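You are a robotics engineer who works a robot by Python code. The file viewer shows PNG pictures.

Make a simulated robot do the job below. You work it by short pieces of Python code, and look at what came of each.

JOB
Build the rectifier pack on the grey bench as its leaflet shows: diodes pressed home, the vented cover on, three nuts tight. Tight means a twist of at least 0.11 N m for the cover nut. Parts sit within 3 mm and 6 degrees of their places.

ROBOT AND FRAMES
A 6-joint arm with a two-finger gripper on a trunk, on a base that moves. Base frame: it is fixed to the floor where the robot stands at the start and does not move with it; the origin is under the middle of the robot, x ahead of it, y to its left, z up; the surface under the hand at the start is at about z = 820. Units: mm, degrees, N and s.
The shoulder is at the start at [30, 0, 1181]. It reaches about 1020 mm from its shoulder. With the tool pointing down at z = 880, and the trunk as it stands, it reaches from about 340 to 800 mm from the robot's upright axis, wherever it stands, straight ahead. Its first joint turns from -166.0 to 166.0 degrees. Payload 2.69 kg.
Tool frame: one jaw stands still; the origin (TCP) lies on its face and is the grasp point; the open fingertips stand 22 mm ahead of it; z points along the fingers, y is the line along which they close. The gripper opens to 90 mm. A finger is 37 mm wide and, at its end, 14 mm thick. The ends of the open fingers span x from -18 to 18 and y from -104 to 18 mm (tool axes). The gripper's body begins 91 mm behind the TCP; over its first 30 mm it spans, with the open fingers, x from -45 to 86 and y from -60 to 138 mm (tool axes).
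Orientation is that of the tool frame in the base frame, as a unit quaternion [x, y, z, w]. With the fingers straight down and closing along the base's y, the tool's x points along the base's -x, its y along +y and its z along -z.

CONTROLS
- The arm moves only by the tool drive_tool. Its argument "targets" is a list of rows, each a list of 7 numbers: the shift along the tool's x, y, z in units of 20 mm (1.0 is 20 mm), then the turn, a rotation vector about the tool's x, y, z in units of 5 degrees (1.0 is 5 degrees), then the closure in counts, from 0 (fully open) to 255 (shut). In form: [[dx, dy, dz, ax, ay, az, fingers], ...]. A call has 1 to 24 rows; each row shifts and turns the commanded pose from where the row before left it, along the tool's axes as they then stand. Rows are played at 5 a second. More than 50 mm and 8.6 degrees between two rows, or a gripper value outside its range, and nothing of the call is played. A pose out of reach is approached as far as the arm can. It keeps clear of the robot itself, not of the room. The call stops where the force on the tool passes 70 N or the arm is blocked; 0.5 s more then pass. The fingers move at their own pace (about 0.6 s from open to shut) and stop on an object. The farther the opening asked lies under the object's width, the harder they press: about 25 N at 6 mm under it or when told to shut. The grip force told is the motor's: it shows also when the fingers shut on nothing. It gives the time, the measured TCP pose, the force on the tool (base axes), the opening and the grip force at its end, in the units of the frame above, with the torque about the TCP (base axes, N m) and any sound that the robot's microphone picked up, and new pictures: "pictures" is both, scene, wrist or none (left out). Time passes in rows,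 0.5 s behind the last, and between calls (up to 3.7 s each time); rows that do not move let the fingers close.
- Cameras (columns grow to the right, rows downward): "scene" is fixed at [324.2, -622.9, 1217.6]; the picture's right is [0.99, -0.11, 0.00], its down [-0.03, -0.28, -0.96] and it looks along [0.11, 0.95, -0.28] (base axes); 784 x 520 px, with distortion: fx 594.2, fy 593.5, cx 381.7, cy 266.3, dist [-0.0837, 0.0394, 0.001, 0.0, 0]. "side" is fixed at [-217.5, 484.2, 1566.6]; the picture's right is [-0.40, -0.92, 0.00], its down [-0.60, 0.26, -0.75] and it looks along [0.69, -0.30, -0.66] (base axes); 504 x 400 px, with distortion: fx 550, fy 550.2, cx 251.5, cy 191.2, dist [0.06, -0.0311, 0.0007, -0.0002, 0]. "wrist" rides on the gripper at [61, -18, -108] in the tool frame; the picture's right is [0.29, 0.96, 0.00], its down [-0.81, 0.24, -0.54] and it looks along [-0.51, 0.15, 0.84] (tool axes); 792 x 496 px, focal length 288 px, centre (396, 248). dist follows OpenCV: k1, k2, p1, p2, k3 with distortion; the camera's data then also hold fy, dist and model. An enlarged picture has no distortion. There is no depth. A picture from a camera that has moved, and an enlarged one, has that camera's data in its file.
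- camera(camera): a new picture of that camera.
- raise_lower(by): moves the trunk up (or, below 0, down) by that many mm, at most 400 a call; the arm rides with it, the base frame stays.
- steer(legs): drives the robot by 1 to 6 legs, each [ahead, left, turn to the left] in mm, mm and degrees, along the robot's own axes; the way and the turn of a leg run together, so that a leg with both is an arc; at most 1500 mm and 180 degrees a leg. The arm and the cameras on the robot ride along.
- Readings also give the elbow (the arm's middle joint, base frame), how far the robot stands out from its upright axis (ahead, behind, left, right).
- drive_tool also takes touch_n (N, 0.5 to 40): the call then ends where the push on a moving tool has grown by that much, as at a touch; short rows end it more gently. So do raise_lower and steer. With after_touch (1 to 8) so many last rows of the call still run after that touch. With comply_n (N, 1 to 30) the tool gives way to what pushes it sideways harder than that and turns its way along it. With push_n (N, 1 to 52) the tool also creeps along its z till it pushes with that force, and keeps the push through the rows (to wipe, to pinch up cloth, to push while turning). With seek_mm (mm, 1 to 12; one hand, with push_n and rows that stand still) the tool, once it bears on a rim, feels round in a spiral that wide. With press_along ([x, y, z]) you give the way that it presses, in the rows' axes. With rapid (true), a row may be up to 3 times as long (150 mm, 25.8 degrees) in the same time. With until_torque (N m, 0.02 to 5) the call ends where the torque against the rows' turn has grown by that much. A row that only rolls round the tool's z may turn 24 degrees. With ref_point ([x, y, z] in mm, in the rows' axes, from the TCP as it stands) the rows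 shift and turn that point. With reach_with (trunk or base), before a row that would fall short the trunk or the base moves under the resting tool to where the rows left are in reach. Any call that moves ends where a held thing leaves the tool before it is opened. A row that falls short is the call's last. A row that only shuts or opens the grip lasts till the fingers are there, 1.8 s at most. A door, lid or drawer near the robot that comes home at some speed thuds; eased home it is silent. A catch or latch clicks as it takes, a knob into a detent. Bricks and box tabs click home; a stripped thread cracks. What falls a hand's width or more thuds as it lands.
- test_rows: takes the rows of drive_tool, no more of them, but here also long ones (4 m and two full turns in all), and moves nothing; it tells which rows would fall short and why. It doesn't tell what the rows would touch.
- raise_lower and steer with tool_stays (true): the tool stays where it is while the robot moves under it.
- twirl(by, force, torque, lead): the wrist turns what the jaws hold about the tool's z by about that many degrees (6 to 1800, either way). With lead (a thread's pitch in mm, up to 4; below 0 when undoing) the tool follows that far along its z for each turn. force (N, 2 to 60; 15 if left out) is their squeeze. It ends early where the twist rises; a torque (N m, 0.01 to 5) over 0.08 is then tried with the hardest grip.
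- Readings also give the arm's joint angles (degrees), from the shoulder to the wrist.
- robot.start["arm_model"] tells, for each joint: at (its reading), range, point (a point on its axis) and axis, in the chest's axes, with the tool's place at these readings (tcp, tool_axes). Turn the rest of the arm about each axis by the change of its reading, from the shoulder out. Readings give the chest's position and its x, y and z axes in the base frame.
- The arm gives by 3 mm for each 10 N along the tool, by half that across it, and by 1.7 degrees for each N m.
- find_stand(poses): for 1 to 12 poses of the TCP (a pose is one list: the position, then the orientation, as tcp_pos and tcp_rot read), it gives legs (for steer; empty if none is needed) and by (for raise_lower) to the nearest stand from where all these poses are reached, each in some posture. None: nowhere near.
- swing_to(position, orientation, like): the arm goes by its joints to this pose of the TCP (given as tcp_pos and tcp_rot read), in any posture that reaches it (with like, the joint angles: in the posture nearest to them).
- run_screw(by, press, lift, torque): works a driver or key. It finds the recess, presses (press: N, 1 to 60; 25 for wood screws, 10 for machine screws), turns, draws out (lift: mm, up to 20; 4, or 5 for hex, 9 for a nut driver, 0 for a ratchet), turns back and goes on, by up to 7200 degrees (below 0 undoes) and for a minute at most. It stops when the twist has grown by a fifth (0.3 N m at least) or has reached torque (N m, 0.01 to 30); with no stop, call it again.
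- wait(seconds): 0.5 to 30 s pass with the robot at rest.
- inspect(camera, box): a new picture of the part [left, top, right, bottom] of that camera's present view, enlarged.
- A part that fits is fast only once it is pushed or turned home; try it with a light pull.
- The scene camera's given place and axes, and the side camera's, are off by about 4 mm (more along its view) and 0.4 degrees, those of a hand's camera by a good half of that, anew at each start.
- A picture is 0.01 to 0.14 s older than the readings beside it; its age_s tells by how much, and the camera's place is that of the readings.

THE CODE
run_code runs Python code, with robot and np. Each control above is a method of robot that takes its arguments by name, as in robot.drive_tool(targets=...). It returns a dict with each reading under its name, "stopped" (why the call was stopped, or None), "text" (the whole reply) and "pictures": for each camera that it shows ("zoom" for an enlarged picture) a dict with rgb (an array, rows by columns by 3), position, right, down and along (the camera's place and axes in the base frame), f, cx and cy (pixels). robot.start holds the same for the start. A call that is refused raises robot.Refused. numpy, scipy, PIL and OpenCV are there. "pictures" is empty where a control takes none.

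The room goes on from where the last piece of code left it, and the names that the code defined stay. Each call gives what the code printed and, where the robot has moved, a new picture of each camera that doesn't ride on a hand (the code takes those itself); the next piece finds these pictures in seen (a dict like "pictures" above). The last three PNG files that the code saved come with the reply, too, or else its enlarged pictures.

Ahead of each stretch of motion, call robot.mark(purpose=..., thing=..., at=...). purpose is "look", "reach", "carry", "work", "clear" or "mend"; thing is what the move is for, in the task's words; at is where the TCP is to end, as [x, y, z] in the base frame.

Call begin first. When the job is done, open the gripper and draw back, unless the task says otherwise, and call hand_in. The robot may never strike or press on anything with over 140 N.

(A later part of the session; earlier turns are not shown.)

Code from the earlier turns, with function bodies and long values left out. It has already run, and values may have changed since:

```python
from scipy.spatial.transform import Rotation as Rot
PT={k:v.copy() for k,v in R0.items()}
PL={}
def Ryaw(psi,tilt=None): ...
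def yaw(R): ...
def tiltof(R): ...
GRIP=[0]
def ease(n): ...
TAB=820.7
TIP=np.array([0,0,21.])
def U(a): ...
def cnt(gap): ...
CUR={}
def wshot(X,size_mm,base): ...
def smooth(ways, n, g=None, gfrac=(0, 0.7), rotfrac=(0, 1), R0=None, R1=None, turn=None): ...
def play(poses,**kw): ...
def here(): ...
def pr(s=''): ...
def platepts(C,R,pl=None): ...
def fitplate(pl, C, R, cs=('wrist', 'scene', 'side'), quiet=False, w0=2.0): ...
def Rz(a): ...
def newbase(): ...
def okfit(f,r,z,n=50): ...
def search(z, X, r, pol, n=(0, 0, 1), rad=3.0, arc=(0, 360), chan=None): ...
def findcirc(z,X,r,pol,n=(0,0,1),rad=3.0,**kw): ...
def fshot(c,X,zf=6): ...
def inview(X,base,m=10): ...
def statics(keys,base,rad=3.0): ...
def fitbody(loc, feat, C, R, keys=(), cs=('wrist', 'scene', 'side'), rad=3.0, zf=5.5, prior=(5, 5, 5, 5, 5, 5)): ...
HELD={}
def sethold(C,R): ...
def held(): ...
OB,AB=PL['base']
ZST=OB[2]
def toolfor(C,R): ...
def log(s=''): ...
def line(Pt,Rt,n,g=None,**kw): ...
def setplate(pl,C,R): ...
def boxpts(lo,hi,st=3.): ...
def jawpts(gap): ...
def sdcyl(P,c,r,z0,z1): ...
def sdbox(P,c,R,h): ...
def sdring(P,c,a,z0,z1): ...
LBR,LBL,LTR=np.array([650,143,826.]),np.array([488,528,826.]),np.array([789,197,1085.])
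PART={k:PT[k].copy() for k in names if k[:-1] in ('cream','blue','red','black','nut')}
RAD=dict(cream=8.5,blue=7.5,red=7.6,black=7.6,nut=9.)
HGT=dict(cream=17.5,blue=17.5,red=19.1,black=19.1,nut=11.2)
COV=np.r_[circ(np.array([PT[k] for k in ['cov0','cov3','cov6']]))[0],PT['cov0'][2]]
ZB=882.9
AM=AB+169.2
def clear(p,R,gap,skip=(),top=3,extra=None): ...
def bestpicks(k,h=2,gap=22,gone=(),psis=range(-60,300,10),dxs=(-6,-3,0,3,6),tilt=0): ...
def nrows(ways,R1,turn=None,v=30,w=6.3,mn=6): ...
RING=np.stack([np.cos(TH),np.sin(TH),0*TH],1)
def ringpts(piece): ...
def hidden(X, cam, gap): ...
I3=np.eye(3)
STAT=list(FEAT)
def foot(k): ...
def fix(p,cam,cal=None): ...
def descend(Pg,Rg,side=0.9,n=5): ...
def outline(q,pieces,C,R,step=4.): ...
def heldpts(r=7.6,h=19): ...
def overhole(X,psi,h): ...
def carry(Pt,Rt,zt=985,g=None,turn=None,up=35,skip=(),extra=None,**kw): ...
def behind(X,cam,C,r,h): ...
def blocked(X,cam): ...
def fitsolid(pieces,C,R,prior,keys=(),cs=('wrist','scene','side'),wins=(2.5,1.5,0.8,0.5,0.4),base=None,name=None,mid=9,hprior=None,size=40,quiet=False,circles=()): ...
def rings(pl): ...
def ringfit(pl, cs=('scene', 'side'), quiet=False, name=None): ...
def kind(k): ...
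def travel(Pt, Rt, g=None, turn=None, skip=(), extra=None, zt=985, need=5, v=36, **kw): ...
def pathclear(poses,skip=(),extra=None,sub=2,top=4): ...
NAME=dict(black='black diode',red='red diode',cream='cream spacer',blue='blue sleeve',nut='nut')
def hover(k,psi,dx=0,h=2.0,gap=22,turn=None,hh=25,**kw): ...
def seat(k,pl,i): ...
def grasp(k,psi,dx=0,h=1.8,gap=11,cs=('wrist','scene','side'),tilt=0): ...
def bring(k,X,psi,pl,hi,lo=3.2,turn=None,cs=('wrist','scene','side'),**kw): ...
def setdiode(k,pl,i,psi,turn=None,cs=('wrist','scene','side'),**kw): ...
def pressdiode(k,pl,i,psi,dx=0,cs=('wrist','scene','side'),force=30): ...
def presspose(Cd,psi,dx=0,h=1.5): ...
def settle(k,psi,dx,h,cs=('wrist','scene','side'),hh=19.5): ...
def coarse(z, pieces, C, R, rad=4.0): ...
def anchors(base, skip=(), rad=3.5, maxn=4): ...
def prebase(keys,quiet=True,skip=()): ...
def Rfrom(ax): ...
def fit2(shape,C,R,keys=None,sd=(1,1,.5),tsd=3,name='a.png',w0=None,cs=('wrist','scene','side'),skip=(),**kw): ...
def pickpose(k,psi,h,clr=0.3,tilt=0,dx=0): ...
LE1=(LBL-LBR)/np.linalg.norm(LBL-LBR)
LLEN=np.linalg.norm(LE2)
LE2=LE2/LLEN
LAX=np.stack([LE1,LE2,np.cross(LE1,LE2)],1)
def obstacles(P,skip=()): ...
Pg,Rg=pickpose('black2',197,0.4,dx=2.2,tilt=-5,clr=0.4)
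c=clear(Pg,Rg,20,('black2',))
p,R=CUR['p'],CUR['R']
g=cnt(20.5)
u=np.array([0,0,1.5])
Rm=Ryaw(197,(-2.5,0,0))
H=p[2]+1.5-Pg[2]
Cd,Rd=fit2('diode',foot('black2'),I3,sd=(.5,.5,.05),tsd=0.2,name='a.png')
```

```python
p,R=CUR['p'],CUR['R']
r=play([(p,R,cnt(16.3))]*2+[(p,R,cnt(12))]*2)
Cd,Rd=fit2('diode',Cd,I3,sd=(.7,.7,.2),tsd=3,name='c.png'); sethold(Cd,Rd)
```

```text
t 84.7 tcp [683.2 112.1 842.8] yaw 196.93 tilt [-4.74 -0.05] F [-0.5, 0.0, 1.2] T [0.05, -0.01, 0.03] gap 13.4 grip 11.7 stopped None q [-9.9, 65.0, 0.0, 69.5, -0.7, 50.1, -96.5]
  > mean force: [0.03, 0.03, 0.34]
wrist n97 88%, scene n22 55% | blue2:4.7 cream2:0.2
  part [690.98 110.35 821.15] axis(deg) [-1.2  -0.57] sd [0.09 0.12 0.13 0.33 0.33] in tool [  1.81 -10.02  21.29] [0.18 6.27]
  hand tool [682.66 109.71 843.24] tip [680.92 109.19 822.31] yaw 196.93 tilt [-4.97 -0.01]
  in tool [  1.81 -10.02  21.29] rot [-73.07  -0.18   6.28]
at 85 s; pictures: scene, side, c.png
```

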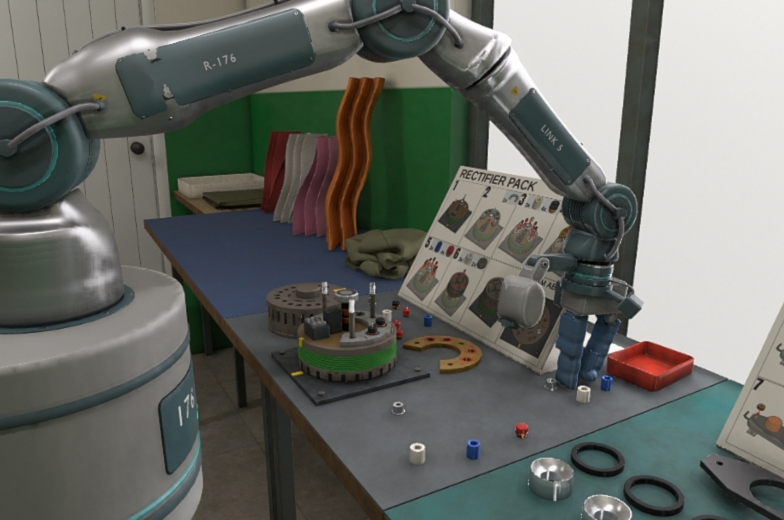

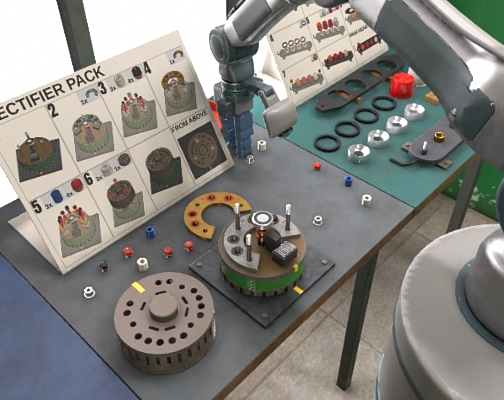

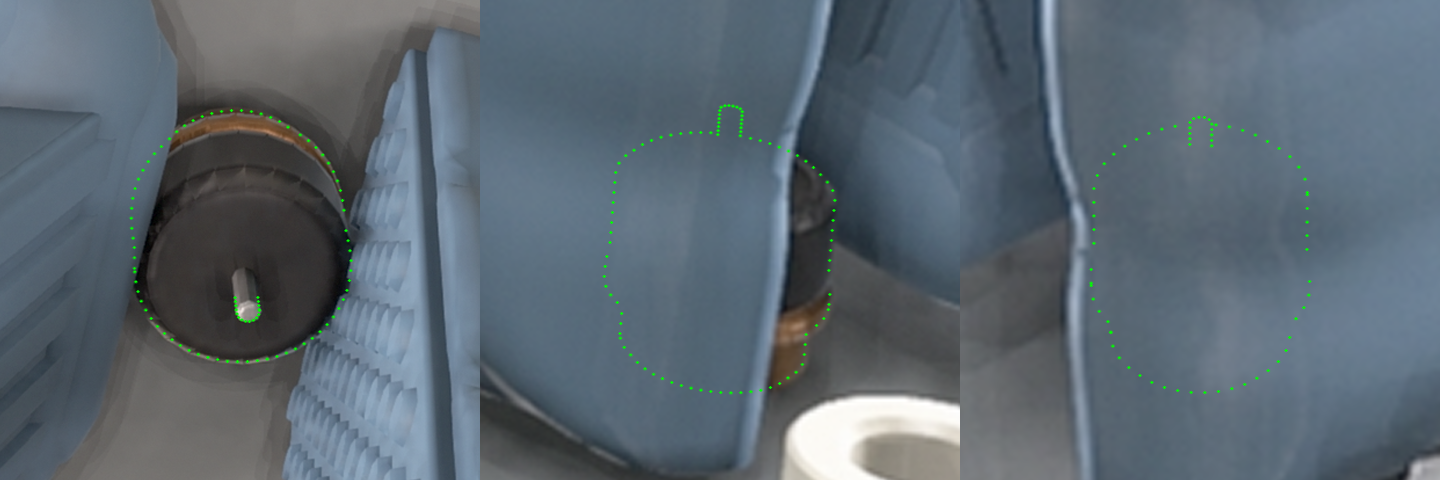

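```python
def overhole(X,psi,h):
    a=HELD['R'][:,2]; tx=np.degrees(np.arctan2(-a[1],-a[2])); ty=np.degrees(np.arctan2(a[0],-a[2]))
    R=Ryaw(psi,(tx,ty if abs(ty)>1.2 else 0,0)); return np.array(X)+[0,0,h]-R@HELD['c'],R
def heldpts(r=7.6,h=19): return HELD['c']+np.vstack([RING[::6]*r+[0,0,z] for z in (0,7,h-5)])@HELD['R'].T
def sethold(C,R): HELD.update(c=(C-CUR['p'])@CUR['R'],R=CUR['R'].T@R)
def bring(k,X,psi,pl,hi,turn=None,cs=('wrist','scene','side'),**kw):
    r_=RAD[k[:-1]]; Pl,Rt=overhole(X,psi,0); print('at place',clear(Pl,Rt,2*r_-1,(k,pl)))
    poses=travel(Pl+[0,0,hi],Rt,skip=(k,),extra=heldpts(r_),turn=turn,v=29,**kw)
    robot.mark(purpose='carry',thing=NAME[k[:-1]],at=Pl.tolist()); r=play(poses); assert not r['stopped'] and r['finger_gap']>12
    PART.pop(k); C,R=fit2(kind(k),held,None,name='a.png',circles=rings(pl),tsd=1.5,cs=cs); print('  error',C-X); sethold(C,R)
    return C,R
def setdiode(k,pl,i,psi,turn=None,cs=('wrist','scene','side'),**kw):
    H=PT[f'{pl}_{i}']; C,R=bring(k,H,psi,pl,948.5-H[2],turn=turn,cs=cs,**kw); assert np.hypot(*(C-H)[:2])<6 and np.degrees(np.hypot(*R[:2,2]))<5
    return lowerdiode(pl,i,psi,cs)
def lowerdiode(pl,i,psi,cs):
    H=PT[f'{pl}_{i}']; Pt,Rt=overhole(H,psi,3.2); p=CUR['p']; n=6 if p[2]-Pt[2]>40 else 4
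    poses=[(np.r_[(p+(Pt-p)*min(1,(j+1)/2))[:2],p[2]+(Pt[2]-p[2])*s],Rt,GRIP[0]) for j,s in enumerate(ease(n))]
    r=play(poses); ringfit(pl); H=PT[f'{pl}_{i}']
    C,R=fit2('diode',held,None,name='a.png',circles=rings(pl),tsd=0.7,cs=cs); d=H-C; print('  error',-d); sethold(C,R); assert np.hypot(*d[:2])<2 and 1.5<-d[2]<5.5
    p,Rt=CUR['p'],CUR['R']
    hs=np.r_[0.4,np.arange(1.2,-d[2]+3.4,0.8)]
    r=play([(p+[d[0],d[1],-h],Rt,GRIP[0]) for h in hs],touch_n=5)
    CUR['p']=p+d; ringfit(pl); H=PT[f'{pl}_{i}']
    C,R=fit2('diode',held,None,name='b.png',circles=rings(pl),tsd=1,cs=cs); print('  error',C-H); sethold(C,R)
    return C,R
Cd,Rd=setdiode('black2','silver',2,245.5)
```

```text
at place [(3.9, 'fix', 'studA'), (6.4, 'fix', 'bearing'), (8.9, 'fix', 'body')]
15 rows (0.5, 0) [(1.1, 0, 'fix', 'nut2'), (5.7, 2, 'body', 'leaflet'), (5.7, 14, 'fix', 'studA'), (6.7, 3, 'jaw', 'leaflet')]
t 88.1 tcp [383.3 248.4 969.7] yaw 245.59 tilt [-6.27  0.3 ] F [0.1, 0.1, 0.5] T [-0.01, -0.01, 0.01] gap 13.4 grip 11.9 stopped None q [-37.0, 29.4, 0.0, 121.5, -5.7, 34.5, -113.7]
wrist n96 88%, side n48 75%, ring n51 100%, ring n56 100%, ring n50 100%, ring n35 100% | silver_2:0.4 silver_4:0.3 bearing:0.5 cov3:2.3 red2:4.5 red3:2.6 cream3:2.3
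  part [387.33 252.11 947.7 ] axis(deg) [ 0.41 -0.17] sd [0.06 0.06 0.05 0.23 0.3 ] in tool [  2.06 -10.07  20.56] [0.76 6.32]
  hand tool [382.15 245.97 969.23] tip [381.3  243.8  948.36] yaw 245.58 tilt [-6.34  0.32]
  error [ 0.07 -0.05 57.15]
t 89.6 tcp [383.6 248.5 915.5] yaw 245.62 tilt [-5.94 -0.36] F [0.0, -0.7, 0.2] T [0.0, 0.01, -0.06] gap 13.4 grip 11.8 stopped None q [-36.6, 36.4, 0.0, 121.2, -5.5, 27.9, -114.0]
silver moved [-0.12 -0.01 -0.04] now off the base [  0.34  -0.89 -56.6 ] -0.12 [90, 116] inliers 0.91 sd [0.02 0.02 0.02]
wrist n96 88%, side n45 60%, ring n32 100%, ring n16 100%, ring n49 100%, ring n49 100%, ring n49 100% | silver_4:0.3 bearing:0.4 cov3:1.7 red2:2.9 red3:1.7 cream3:1.2
  part [388.05 253.11 893.56] axis(deg) [ 1.04 -0.97] sd [0.06 0.06 0.04 0.23 0.27] in tool [  2.15 -10.17  20.39] [0.85 6.57]
  hand tool [382.98 246.71 914.94] tip [381.88 244.74 894.06] yaw 245.60 tilt [-6.14 -0.5 ]
  error [0.87 0.98 3.01]
t 91.8 tcp [383.3 248.3 913. ] yaw 245.51 tilt [-5.94 -0.35] F [-0.2, 0.7, 1.0] T [0.01, 0.01, 0.0] gap 13.4 grip 11.3 stopped stopped in row 8: the force on the tool changed by as much as was asked; the commanded pose now lies on the row's line, as far along as the tool got q [-36.6, 36.7, 0.0, 121.4, -5.6, 27.3, -113.9]
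  > stopped in row 8: the force on the tool changed by as much as was asked; the commanded pose now lies on the row's line, as far along as the tool got
silver moved [-0.03 -0.09  0.07] now off the base [  0.31  -0.97 -56.6 ] -0.05 [90, 107] inliers 0.94 sd [0.02 0.02 0.02]
wrist n94 85%, side n36 69%, ring n42 100%, ring n17 100%, ring n49 100%, ring n49 100%, ring n46 100% | silver_4:0.3 bearing:0.5 cov3:1.1 red2:2.1 red3:2.6 cream3:0.8
  part [387.1  251.98 890.42] axis(deg) [ 0.66 -1.49] sd [0.06 0.06 0.04 0.24 0.29] in tool [  2.09 -10.27  20.54] [0.76 7.1 ]
  hand tool [382.02 245.45 911.95] tip [380.95 243.51 891.07] yaw 245.58 tilt [-6.04 -0.46]
  error [ 0.   -0.08 -0.13]
at 92 s; pictures: scene, side, a.png, b.png
```

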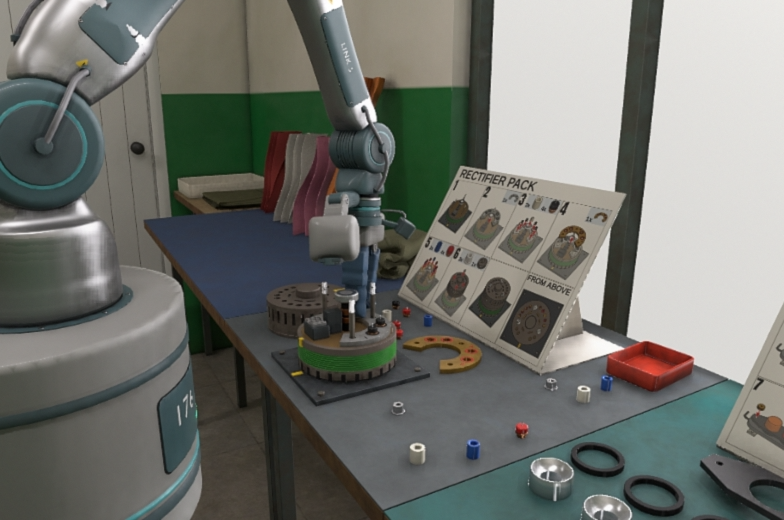

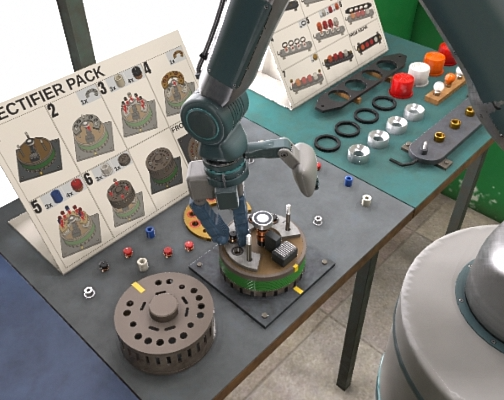

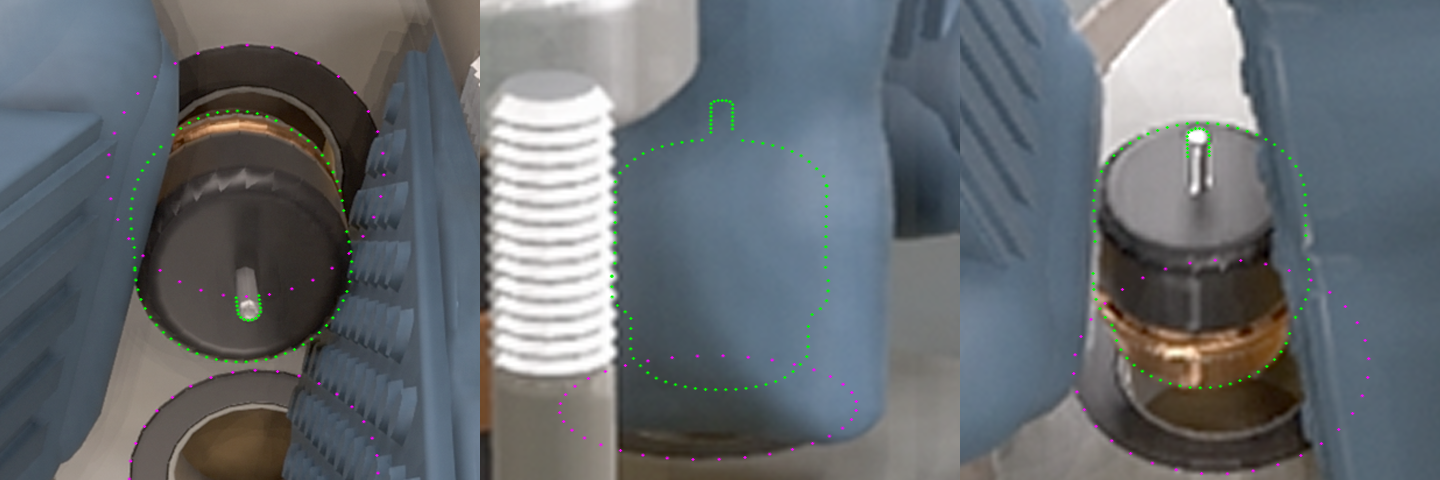

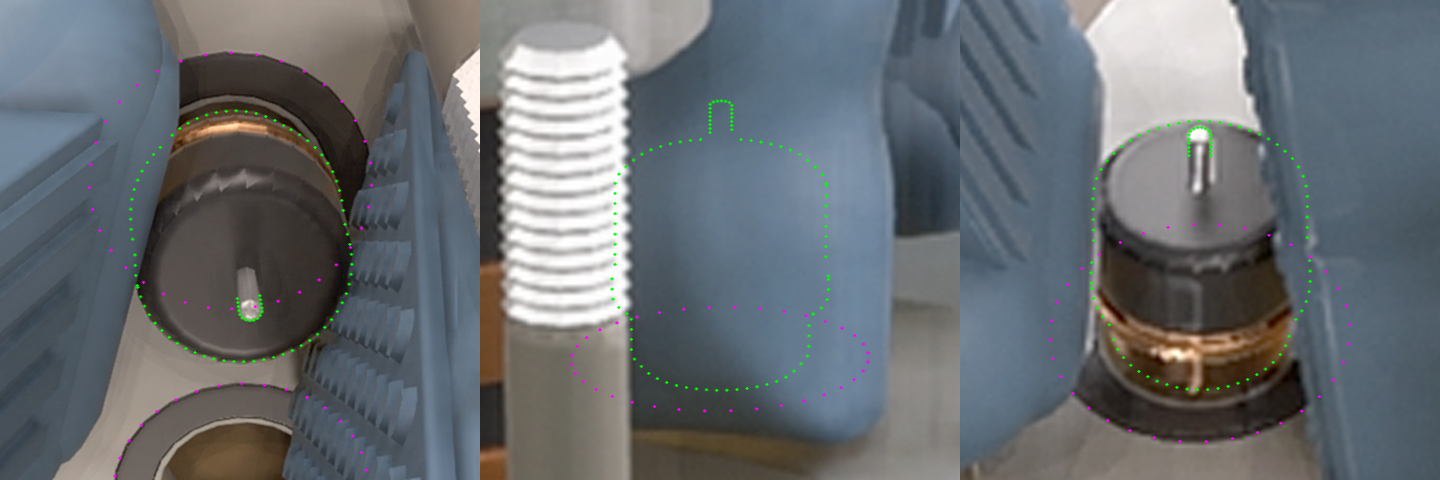

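```python
def presspose(Cd,psi,dx=0,h=1.6):
    R=Ryaw(psi,(-2.5,0,0)); T=Cd+[0,0,14.1+h]+2.9*U(psi)-dx*R[:,0]; return T-R@np.array([0,-1.3,21.3]),R
def pressdiode(k,pl,i,psi,dx=0,cs=('wrist','scene','side'),force=30):
    p,R=CUR['p'],CUR['R']; y=U(psi); H=PT[f'{pl}_{i}']; g=cnt(20.5); C0=H-[0,0,0.5]
    Pp,Rp=presspose(C0,psi,dx); zt=Pp[2]+0.8-p[2]; Rm=R@Rot.from_rotvec(Rot.from_matrix(R.T@Rp).as_rotvec()/2).as_matrix()
    robot.mark(purpose='work',thing=NAME[k[:-1]],at=(Pp-[0,0,6]).tolist()); u=np.array([0,0,0.4])
    r=play([(p+u,R,g),(p+u,R,g),(p+0.4*y+[0,0,2.5],R,g),(p+0.4*y+[0,0,zt*0.6],R,g),(p+0.2*y+[0,0,zt],R,g),((p+Pp)/2*[1,1,0]+[0,0,Pp[2]+0.8],Rm,g),(Pp,Rp,g)])
    ringfit(pl,quiet=True); H=PT[f'{pl}_{i}']
    C,Rd=fit2('diode',H-[0,0,0.5],I3,name='a.png',circles=rings(pl),tsd=1,sd=(.4,.4,.6),cs=cs); e=C-H; print('  stands',e)
    assert np.hypot(*e[:2])<0.9 and abs(e[2]+0.5)<1 and np.degrees(np.hypot(*Rd[:2,2]))<5
    p,R=CUR['p'],CUR['R']; t=(p+R@[0,-1.3,21.3]-H)@y-2.9; s=-t*y if abs(t)>0.5 else 0*y
    r=play([(p+s-[0,0,h],R,g) for h in np.r_[0.5,np.arange(2,25,1.6)]],touch_n=force); CUR['p']=p+s-[0,0,6]
    ringfit(pl,quiet=True); H=PT[f'{pl}_{i}']
    C,Rd=fit2('seated',H-[0,0,5],I3,name='s.png',circles=rings(pl),tsd=0.3,sd=(.2,.2,1),cs=cs); print('SEATED',k,C-H,'snap' in r['text']); PART[k]=np.r_[H[:2],H[2]-5+19.1]
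    assert 'snap' in r['text']
pressdiode('black2','silver',2,245.5,dx=2)
```

```text
t 94.0 tcp [384.3 251.8 926.2] yaw 245.62 tilt [-2.49  0.42] F [0.2, 0.3, 0.5] T [0.04, 0.02, -0.02] gap 19.7 grip 0.0 stopped None q [-36.4, 33.8, 0.0, 123.3, -3.7, 24.9, -115.8]
wrist n91 81%, scene n29 52%, side n41 71%, ring n33 100%, ring n34 100%, ring n51 100%, ring n49 100%, ring n53 100% | silver_4:0.4 bearing:0.3 cov3:1.2 red2:2.6 red3:1.6 cream3:0.5
  part [387.17 251.94 890.53] axis(deg) [ 1.2 -0.2] sd [0.05 0.06 0.04 0.25 0.25] in tool [ 2.35 -5.29 36.05] [1.43 2.42]
  hand tool [383.42 249.73 926.78] tip [383.08 248.78 905.8 ] yaw 245.53 tilt [-2.73  0.25]
  stands [ 0.07 -0.16 -0.03]
t 97.2 tcp [385.4 255.  920.7] yaw 245.51 tilt [-2.49  0.42] F [1.2, 0.0, 3.2] T [0.03, -0.05, 0.01] gap 19.7 grip 0.0 stopped stopped in row 13: the force on the tool changed by as much as was asked; the commanded pose now lies on the row's line, as far along as the tool got q [-36.4, 34.8, 0.0, 122.8, -3.7, 24.4, -115.7]
  > heard: snap
  > stopped in row 13: the force on the tool changed by as much as was asked; the commanded pose now lies on the row's line, as far along as the tool got
wrist n90 78%, scene n22 91%, side n30 60%, ring n28 100%, ring n32 100%, ring n50 100%, ring n49 100%, ring n55 100% | silver_4:0.5 bearing:0.4 cov3:0.8 red2:3.0 red3:1.6 cream3:1.4
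  part [387.34 252.58 885.78] axis(deg) [ 0.43 -0.19] sd [0.06 0.05 0.04 0.2  0.24] in tool [ 1.24 -3.67 35.17] [0.67 2.73]
  hand tool [385.27 251.34 921.08] tip [384.92 250.39 900.11] yaw 245.50 tilt [-2.73  0.2 ]
SEATED black2 [-0.19 -0.03 -4.78] True
at 97 s; pictures: scene, side, a.png, s.png
```

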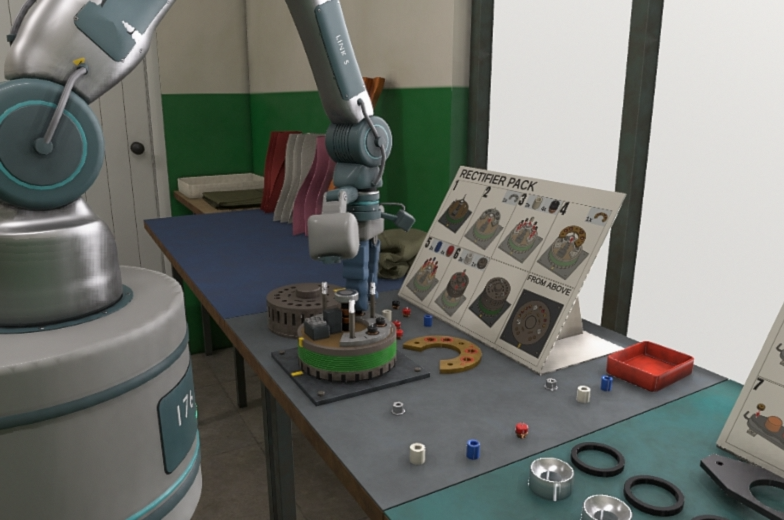

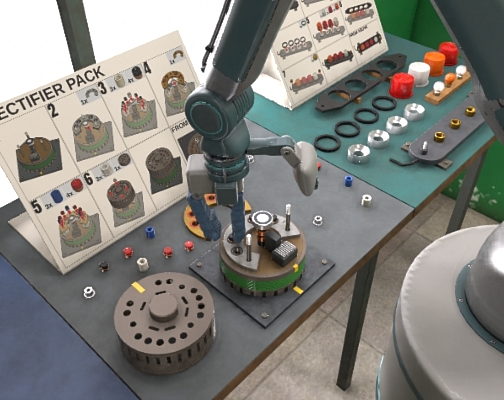

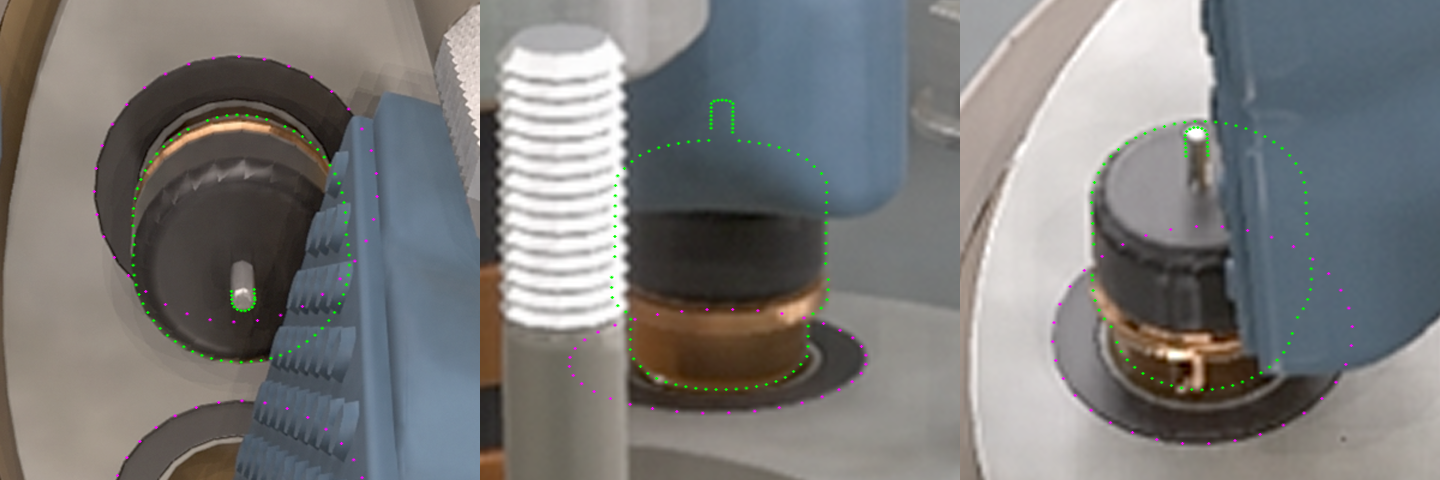

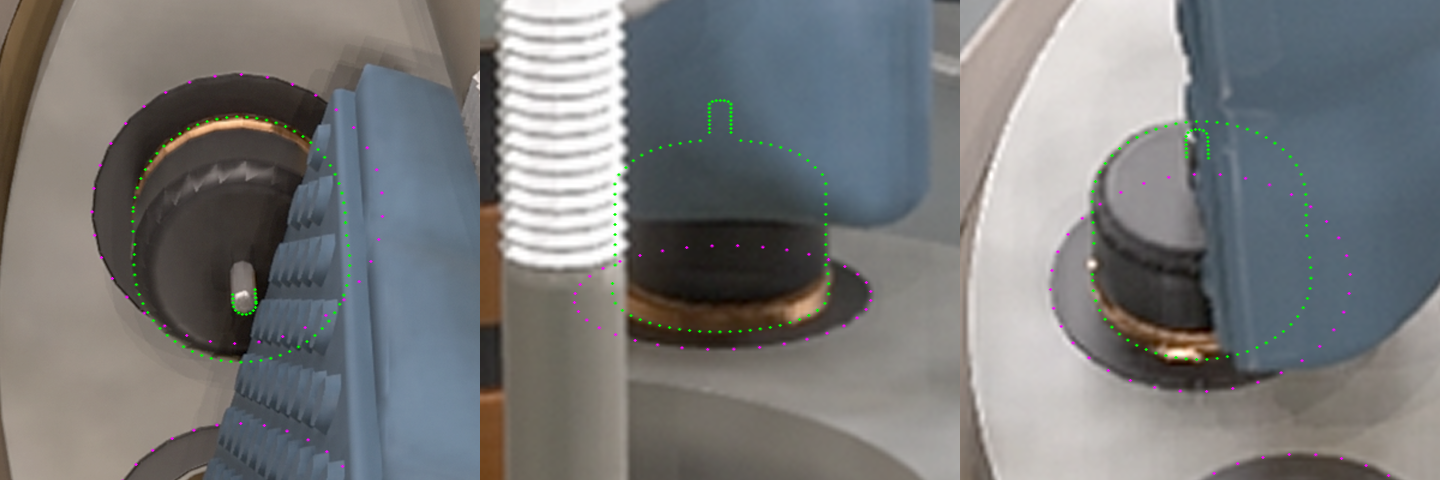

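```python
for psi in (270,278,285,292,298):
    for dx in (1.7,):
        print(psi,dx,clear(*pickpose('black3',psi,0.5,dx=dx,tilt=-5),20,('black3',),4))
for dx in (0,1,1.7,2.5):
    HELD['c']=np.array([dx,-10.2,20.5]); print('place',dx,clear(*overhole(PT['silver_1'],277.5,-0.1),14,('silver',),3))
```

```text
270 1.7 [(-1.6, 'body', 'leaflet'), (4.9, 'jaw', 'leaflet'), (8.8, 'fix', 'red4'), (14.9, 'jaw', 'nut3')]
278 1.7 [(-0.1, 'body', 'leaflet'), (7.2, 'jaw', 'leaflet'), (10.3, 'fix', 'red4'), (13.4, 'jaw', 'nut3')]
285 1.7 [(2.4, 'body', 'leaflet'), (9.2, 'jaw', 'leaflet'), (10.1, 'jaw', 'nut3'), (10.9, 'fix', 'red4')]
292 1.7 [(6.1, 'body', 'leaflet'), (7.2, 'jaw', 'nut3'), (10.8, 'fix', 'red4'), (11.6, 'jaw', 'leaflet')]
298 1.7 [(6.4, 'jaw', 'nut3'), (8.5, 'body', 'leaflet'), (10.1, 'fix', 'red4'), (12.9, 'fix', 'leaflet')]
place 0 [(0.4, 'fix', 'black2'), (3.6, 'fix', 'studC'), (6.9, 'fix', 'bearing')]
place 1 [(1.4, 'fix', 'black2'), (2.6, 'fix', 'studC'), (6.9, 'fix', 'bearing')]
place 1.7 [(1.9, 'fix', 'studC'), (2.1, 'fix', 'black2'), (6.8, 'fix', 'bearing')]
place 2.5 [(1.1, 'fix', 'studC'), (2.9, 'fix', 'black2'), (6.8, 'fix', 'bearing')]
at 97 s; pictures: none, as the robot has not moved
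```

```python
def hover(k,psi,dx=0,h=0.6,gap=20.5,turn=None,hh=26,tilt=-5,cs=('wrist','scene','side'),**kw):
    Pg,Rg=pickpose(k,psi,h,dx=dx,tilt=tilt); print('at pick',clear(Pg,Rg,gap,(k,))); Pg=Pg+0.8*U(psi)
    poses=travel(Pg+[0,0,hh],Rg,g=cnt(gap) if abs(cnt(gap)-GRIP[0])>9 else None,turn=turn,v=29,**kw)
    robot.mark(purpose='reach',thing=NAME[k[:-1]],at=Pg.tolist()); r=play(poses); assert not r['stopped']
    C,R=fit2(kind(k),foot(k),I3,sd=(.3,.3,.05),tsd=0.05,name='a.png',cs=cs); print('  moved',C-foot(k),'off aim',CUR['p']-Pg-[0,0,hh]); PART[k][:2]=C[:2]
    if np.hypot(*(Pg-CUR['p'])[:2])>1.8:
        r=line(Pg+[0,0,20.5],Rg,3); C,R=fit2(kind(k),foot(k),I3,sd=(.2,.2,.05),tsd=0.05,name='a.png',cs=cs); print('  off aim',CUR['p']-Pg-[0,0,20.5])
def grasp(k,psi,dx=0,h=0.6,gap=12,pre=16.3,cs=('wrist','scene','side'),tilt=-5,mingap=13):
    Pg,Rg=pickpose(k,psi,h,dx=dx,tilt=tilt,clr=0.4); r=play(descend(Pg,Rg,side=0.7)); assert not r['stopped']
    C,R=fit2(kind(k),foot(k),I3,sd=(.4,.4,.05),tsd=0.1,name='a.png',cs=cs); p,Rt=CUR['p'],CUR['R']; PART[k][:2]=C[:2]
    Pg,_=pickpose(k,yaw(Rt),h,dx=dx,tilt=tiltof(Rt)[0],clr=0.3); e=(Pg-p)@Ryaw(yaw(Rt)); print('  to go (tool)',e); assert np.abs(e[1:]).max()<1.8 and abs(e[0])<2.5 and e[2]>-1
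    e[0]=e[0] if abs(e[0])>0.8 else 0; e[1]=e[1] if e[1]<-0.5 else 0; e[2]=e[2] if e[2]>0.4 else 0; q=p+Ryaw(yaw(Rt))@e
    r=play([(q,Rt,cnt(pre))]*2+[(q,Rt,cnt(gap))]*2)
    C,R=fit2(kind(k),C,I3,sd=(.7,.7,.1),tsd=1.5,name='b.png',cs=cs); sethold(C,R); assert r['finger_gap']>=mingap and r['grasp_force']>8 and np.degrees(np.hypot(*R[:2,2]))<5; return C,R
hover('black3',294,dx=1.5)
Cd,Rd=grasp('black3',294,dx=1.5)
```

```text
at pick [(6.6, 'jaw', 'nut3'), (7.2, 'body', 'leaflet'), (10.6, 'fix', 'red4')]
15 rows (1, 15) [(1.5, 0, 'fix', 'black2'), (4.1, 2, 'fix', 'studA'), (10.9, 1, 'fix', 'bearing'), (11.7, 14, 'fix', 'black3')]
t 100.6 tcp [478.9 454.6 867.2] yaw 293.92 tilt [-4.84  0.15] F [0.7, 0.1, -0.7] T [-0.04, 0.04, -0.03] gap 19.7 grip 0.1 stopped None q [-47.2, 57.9, 0.0, 80.9, -6.6, 42.9, -151.8]
wrist n116 90%, scene n49 80%, side n58 60% | gold_0:1.2 gold_1:0.3 gold_2:0.2 gold_3:1.1 gold_4:0.6 gold_5:0.3 gold_6:0.9 cov6:0.3
  part [475.2  462.41 820.82] axis(deg) [ 0.01 -0.  ] sd [0.03 0.04 0.03 0.05 0.05] in tool [  0.8  -15.49  45.71] [0.18 4.82]
  hand tool [479.03 451.43 867.67] tip [479.81 449.84 846.74] yaw 293.91 tilt [-4.82  0.18]
  moved [-0.06  0.05 -0.01] off aim [ 1.43 -1.97 -0.55]
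t 101.5 tcp [476.8 457.9 863.2] yaw 293.93 tilt [-5.26 -0.06] F [-0.1, -0.3, 0.6] T [0.0, 0.0, 0.02] gap 19.7 grip 0.0 stopped None q [-47.5, 58.7, 0.0, 80.0, -7.0, 43.5, -151.2]
wrist n134 93%, scene n38 68%, side n67 66% | gold_0:1.3 gold_1:0.4 gold_2:0.4 gold_3:0.9 gold_4:1.0 gold_5:0.7 gold_6:0.6
  part [475.19 462.4  820.8 ] axis(deg) [0.01 0.01] sd [0.04 0.03 0.03 0.05 0.05] in tool [  1.33 -13.08  40.67] [-0.12  5.35]
  hand tool [477.8  453.47 862.52] tip [478.55 451.65 841.61] yaw 293.90 tilt [-5.36 -0.13]
  off aim [ 0.19  0.07 -0.2 ]
t 103.0 tcp [475.8 457.1 842.9] yaw 293.92 tilt [-4.93  0.01] F [0.5, 0.4, 0.2] T [-0.01, -0.01, 0.02] gap 19.7 grip 0.0 stopped None q [-47.4, 60.7, 0.0, 79.7, -6.8, 41.5, -151.2]
wrist n129 90%, side n73 58% | gold_0:1.1 gold_1:0.1 gold_2:0.2 gold_3:1.9 gold_4:0.8 gold_5:0.8 gold_6:0.5
  part [475.08 462.37 820.83] axis(deg) [0.02 0.06] sd [0.07 0.04 0.05 0.09 0.09] in tool [  1.81 -10.6   20.48] [0.05 4.87]
  hand tool [476.99 453.6  842.14] tip [477.72 451.95 821.22] yaw 293.92 tilt [-4.93  0.01]
  to go (tool) [ 0.32 -0.45 -0.08]
t 104.2 tcp [475.5 457.2 843.1] yaw 293.89 tilt [-4.5   0.22] F [-0.3, -0.2, 1.2] T [0.02, -0.01, 0.02] gap 14.2 grip 9.6 stopped None q [-47.4, 60.5, 0.0, 80.0, -6.4, 41.1, -151.6]
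  > mean force: [0.21, -0.22, 0.45]
wrist n103 88%, side n54 67% | gold_0:1.4 gold_1:0.3 gold_2:0.3 gold_3:1.6 gold_4:0.6 gold_5:0.1 gold_6:1.5
  part [474.95 462.24 820.91] axis(deg) [ 1.   -1.35] sd [0.1  0.06 0.08 0.24 0.27] in tool [  1.66 -10.16  20.89] [0.53 6.13]
  hand tool [476.82 453.79 842.53] tip [477.54 452.3  821.59] yaw 293.87 tilt [-4.5   0.16]
at 104 s; pictures: scene, side, a.png, b.png
```

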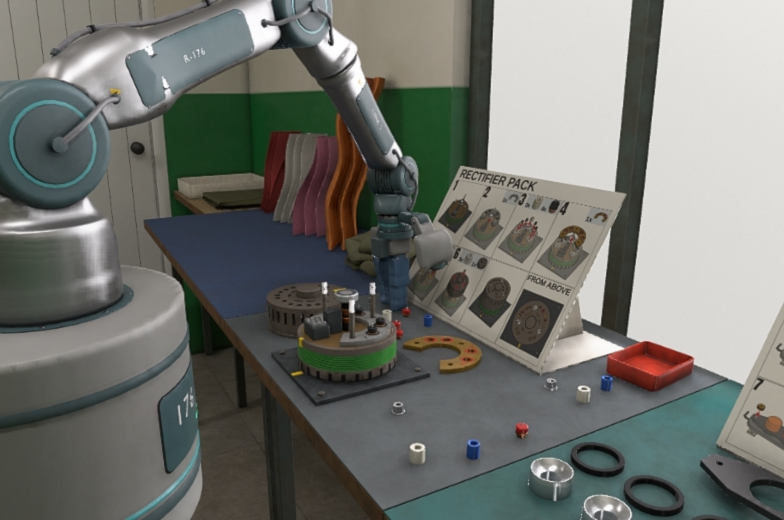

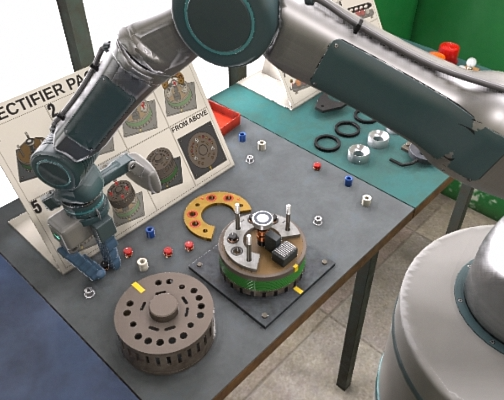

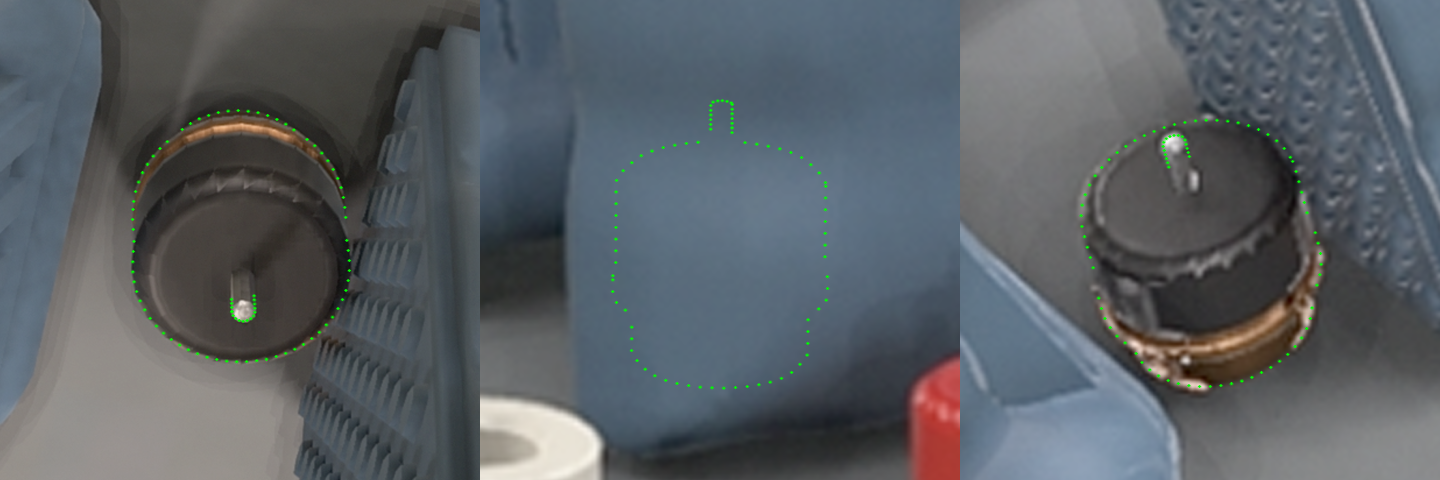

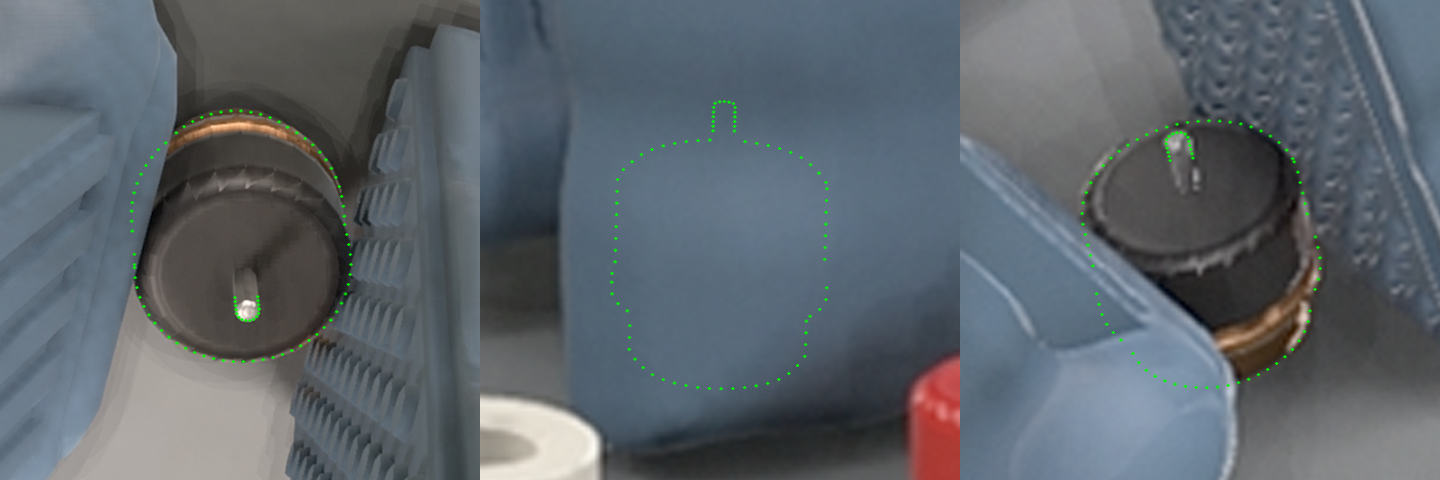

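```python
def setdiode(k,pl,i,psi,turn=None,cs=('wrist','scene','side'),**kw):
    H=PT[f'{pl}_{i}']; C,R=bring(k,H,psi,pl,953-H[2],turn=turn,cs=cs,**kw); assert np.hypot(*(C-H)[:2])<6 and np.degrees(np.hypot(*R[:2,2]))<5
    if np.hypot(*(C-H)[:2])>1.5:
        r=line(*overhole(H,psi,948-H[2]),3); C,R=fit2('diode',held,None,name='a.png',circles=rings(pl),tsd=0.7,cs=cs); print('  error',C-H); sethold(C,R)
    return lowerdiode(pl,i,psi,cs)
Cd,Rd=setdiode('black3','silver',1,277.5)
assert np.hypot(*(Cd-PT['silver_1'])[:2])<0.5 and (Cd-PT['silver_1'])[2]<0.5
pressdiode('black3','silver',1,277.5,dx=1.5)
```

```text
at place [(2.0, 'fix', 'black2'), (2.0, 'fix', 'studC'), (6.1, 'fix', 'bearing')]
12 rows (0.5, 0) [(7.4, 11, 'fix', 'studC'), (10.6, 0, 'fix', 'red4'), (11.3, 0, 'body', 'leaflet'), (14.1, 11, 'fix', 'bearing')]
t 107.1 tcp [358.1 253.1 974.6] yaw 277.58 tilt [-6.32  0.04] F [-0.8, 0.4, 0.7] T [0.03, 0.02, 0.01] gap 14.2 grip 10.4 stopped None q [-40.8, 26.6, 0.0, 125.8, -10.2, 31.3, -137.9]
wrist n101 95%, side n56 50%, ring n59 100%, ring n64 100%, ring n44 100%, ring n50 100%, ring n39 100% | silver_1:0.1 silver_2:0.2 silver_4:0.3 bearing:0.5 cov0:1.6 cov6:2.6
  part [359.3  258.64 952.61] axis(deg) [ 0.16 -0.3 ] sd [0.05 0.06 0.05 0.26 0.24] in tool [  1.8  -10.26  20.77] [0.16 6.62]
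  hand tool [358.54 250.56 974.38] tip [358.86 248.27 953.51] yaw 277.50 tilt [-6.31  0.04]
  error [-0.99  1.85 62.05]
t 108.1 tcp [360.7 251.3 969.8] yaw 277.60 tilt [-6.88 -0.23] F [-0.5, -0.2, -0.8] T [-0.01, 0.01, -0.02] gap 14.2 grip 9.9 stopped None q [-40.6, 27.2, 0.0, 125.7, -10.9, 31.3, -137.5]
wrist n105 94%, side n57 60%, ring n51 100%, ring n63 100%, ring n47 100%, ring n50 100%, ring n34 100% | silver_1:0.1 silver_2:0.2 silver_4:0.2 bearing:0.3 cov0:2.0 cov6:2.3
  part [360.33 256.21 948.56] axis(deg) [0.03 0.1 ] sd [0.05 0.06 0.05 0.23 0.23] in tool [  1.8  -10.3   20.83] [-0.1   6.71]
  hand tool [359.62 248.3  970.47] tip [359.89 245.82 949.62] yaw 277.55 tilt [-6.82 -0.15]
  error [ 0.04 -0.58 58.01]
t 109.6 tcp [359.2 252.6 915.2] yaw 277.45 tilt [-6.58  0.38] F [-0.5, -0.4, 0.4] T [0.0, 0.0, 0.02] gap 14.2 grip 9.7 stopped None q [-40.7, 34.5, 0.0, 125.9, -14.4, 23.4, -133.4]
silver moved [-0.04 -0.05  0.05] now off the base [  0.47  -0.37 -56.6 ] -0.31 [121, 56] inliers 0.90 sd [0.02 0.03 0.02]
wrist n99 86%, side n56 55%, ring n18 100%, ring n51 100%, ring n31 100%, ring n50 100%, ring n47 100% | silver_2:0.3 bearing:0.3 cov0:0.4
  part [360.89 257.29 893.68] axis(deg) [-0.12 -0.28] sd [0.05 0.06 0.04 0.25 0.26] in tool [  1.88 -10.33  20.64] [0.09 6.79]
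  hand tool [359.96 249.2  915.35] tip [360.36 246.84 894.49] yaw 277.46 tilt [-6.55  0.25]
  error [0.68 0.56 3.12]
t 111.8 tcp [358.8 252.  911.7] yaw 277.45 tilt [-6.58  0.38] F [0.2, -0.7, 0.6] T [-0.01, -0.02, 0.03] gap 14.2 grip 9.4 stopped stopped in row 8: the force on the tool changed by as much as was asked; the commanded pose now lies on the row's line, as far along as the tool got q [-40.6, 34.9, 0.0, 126.1, -14.7, 22.9, -133.0]
  > stopped in row 8: the force on the tool changed by as much as was asked; the commanded pose now lies on the row's line, as far along as the tool got
silver moved [-0.1  -0.35  0.11] now off the base [  0.37  -0.73 -56.6 ] -0.20 [118, 50] inliers 0.94 sd [0.02 0.03 0.02]
wrist n104 96%, side n54 50%, ring n18 100%, ring n53 100%, ring n29 100%, ring n50 100%, ring n47 100% | silver_2:0.5 bearing:0.5 cov0:0.3
  part [360.18 256.42 890.54] axis(deg) [ 0.59 -1.44] sd [0.05 0.06 0.05 0.24 0.23] in tool [  1.78 -10.59  20.5 ] [0.67 8.02]
  hand tool [359.38 248.06 912.11] tip [359.79 245.7  891.24] yaw 277.43 tilt [-6.54  0.27]
  error [ 0.17  0.05 -0.02]
t 114.1 tcp [359.5 255.6 927.4] yaw 277.81 tilt [-2.63 -0.18] F [-0.5, 0.3, 0.1] T [0.0, 0.01, 0.05] gap 19.7 grip 0.0 stopped None q [-39.2, 32.3, 0.0, 126.8, -5.8, 22.4, -143.1]
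wrist n94 86%, scene n2 0%, side n60 42%, ring n33 100%, ring n59 100%, ring n34 100%, ring n49 100%, ring n51 100% | silver_2:0.3 bearing:0.1 cov0:0.3
  part [359.45 256.77 889.82] axis(deg) [ 1.66 -0.42] sd [0.05 0.06 0.06 0.23 0.27] in tool [ 1.07 -5.43 37.61] [1.32 3.38]
  hand tool [359.06 253.06 927.65] tip [359.1  252.05 906.67] yaw 277.77 tilt [-2.74 -0.27]
  stands [-0.49  0.24 -0.74]
t 117.2 tcp [359.4 257.4 920.4] yaw 277.81 tilt [-2.64 -0.07] F [1.3, 1.6, 4.8] T [0.02, -0.02, -0.01] gap 19.7 grip 0.0 stopped stopped in row 13: the force on the tool changed by as much as was asked; the commanded pose now lies on the row's line, as far along as the tool got q [-39.3, 33.3, 0.0, 126.6, -6.1, 21.6, -142.7]
  > heard: snap
  > stopped in row 13: the force on the tool changed by as much as was asked; the commanded pose now lies on the row's line, as far along as the tool got
wrist n78 77%, scene n0 0%, side n55 36%, ring n31 100%, ring n53 100%, ring n31 100%, ring n49 100%, ring n53 100% | silver_2:0.5 bearing:0.2 cov0:0.4
  part [359.92 256.74 886.39] axis(deg) [0.37 0.13] sd [0.05 0.05 0.07 0.22 0.26] in tool [ 0.35 -3.47 34.47] [0.24 2.61]
  hand tool [359.91 254.87 920.98] tip [359.99 253.89 900.01] yaw 277.77 tilt [-2.68 -0.15]
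SEATED black3 [-0.09 -0.11 -4.16] True
at 117 s; pictures: scene, side, b.png, a.png, s.png
```

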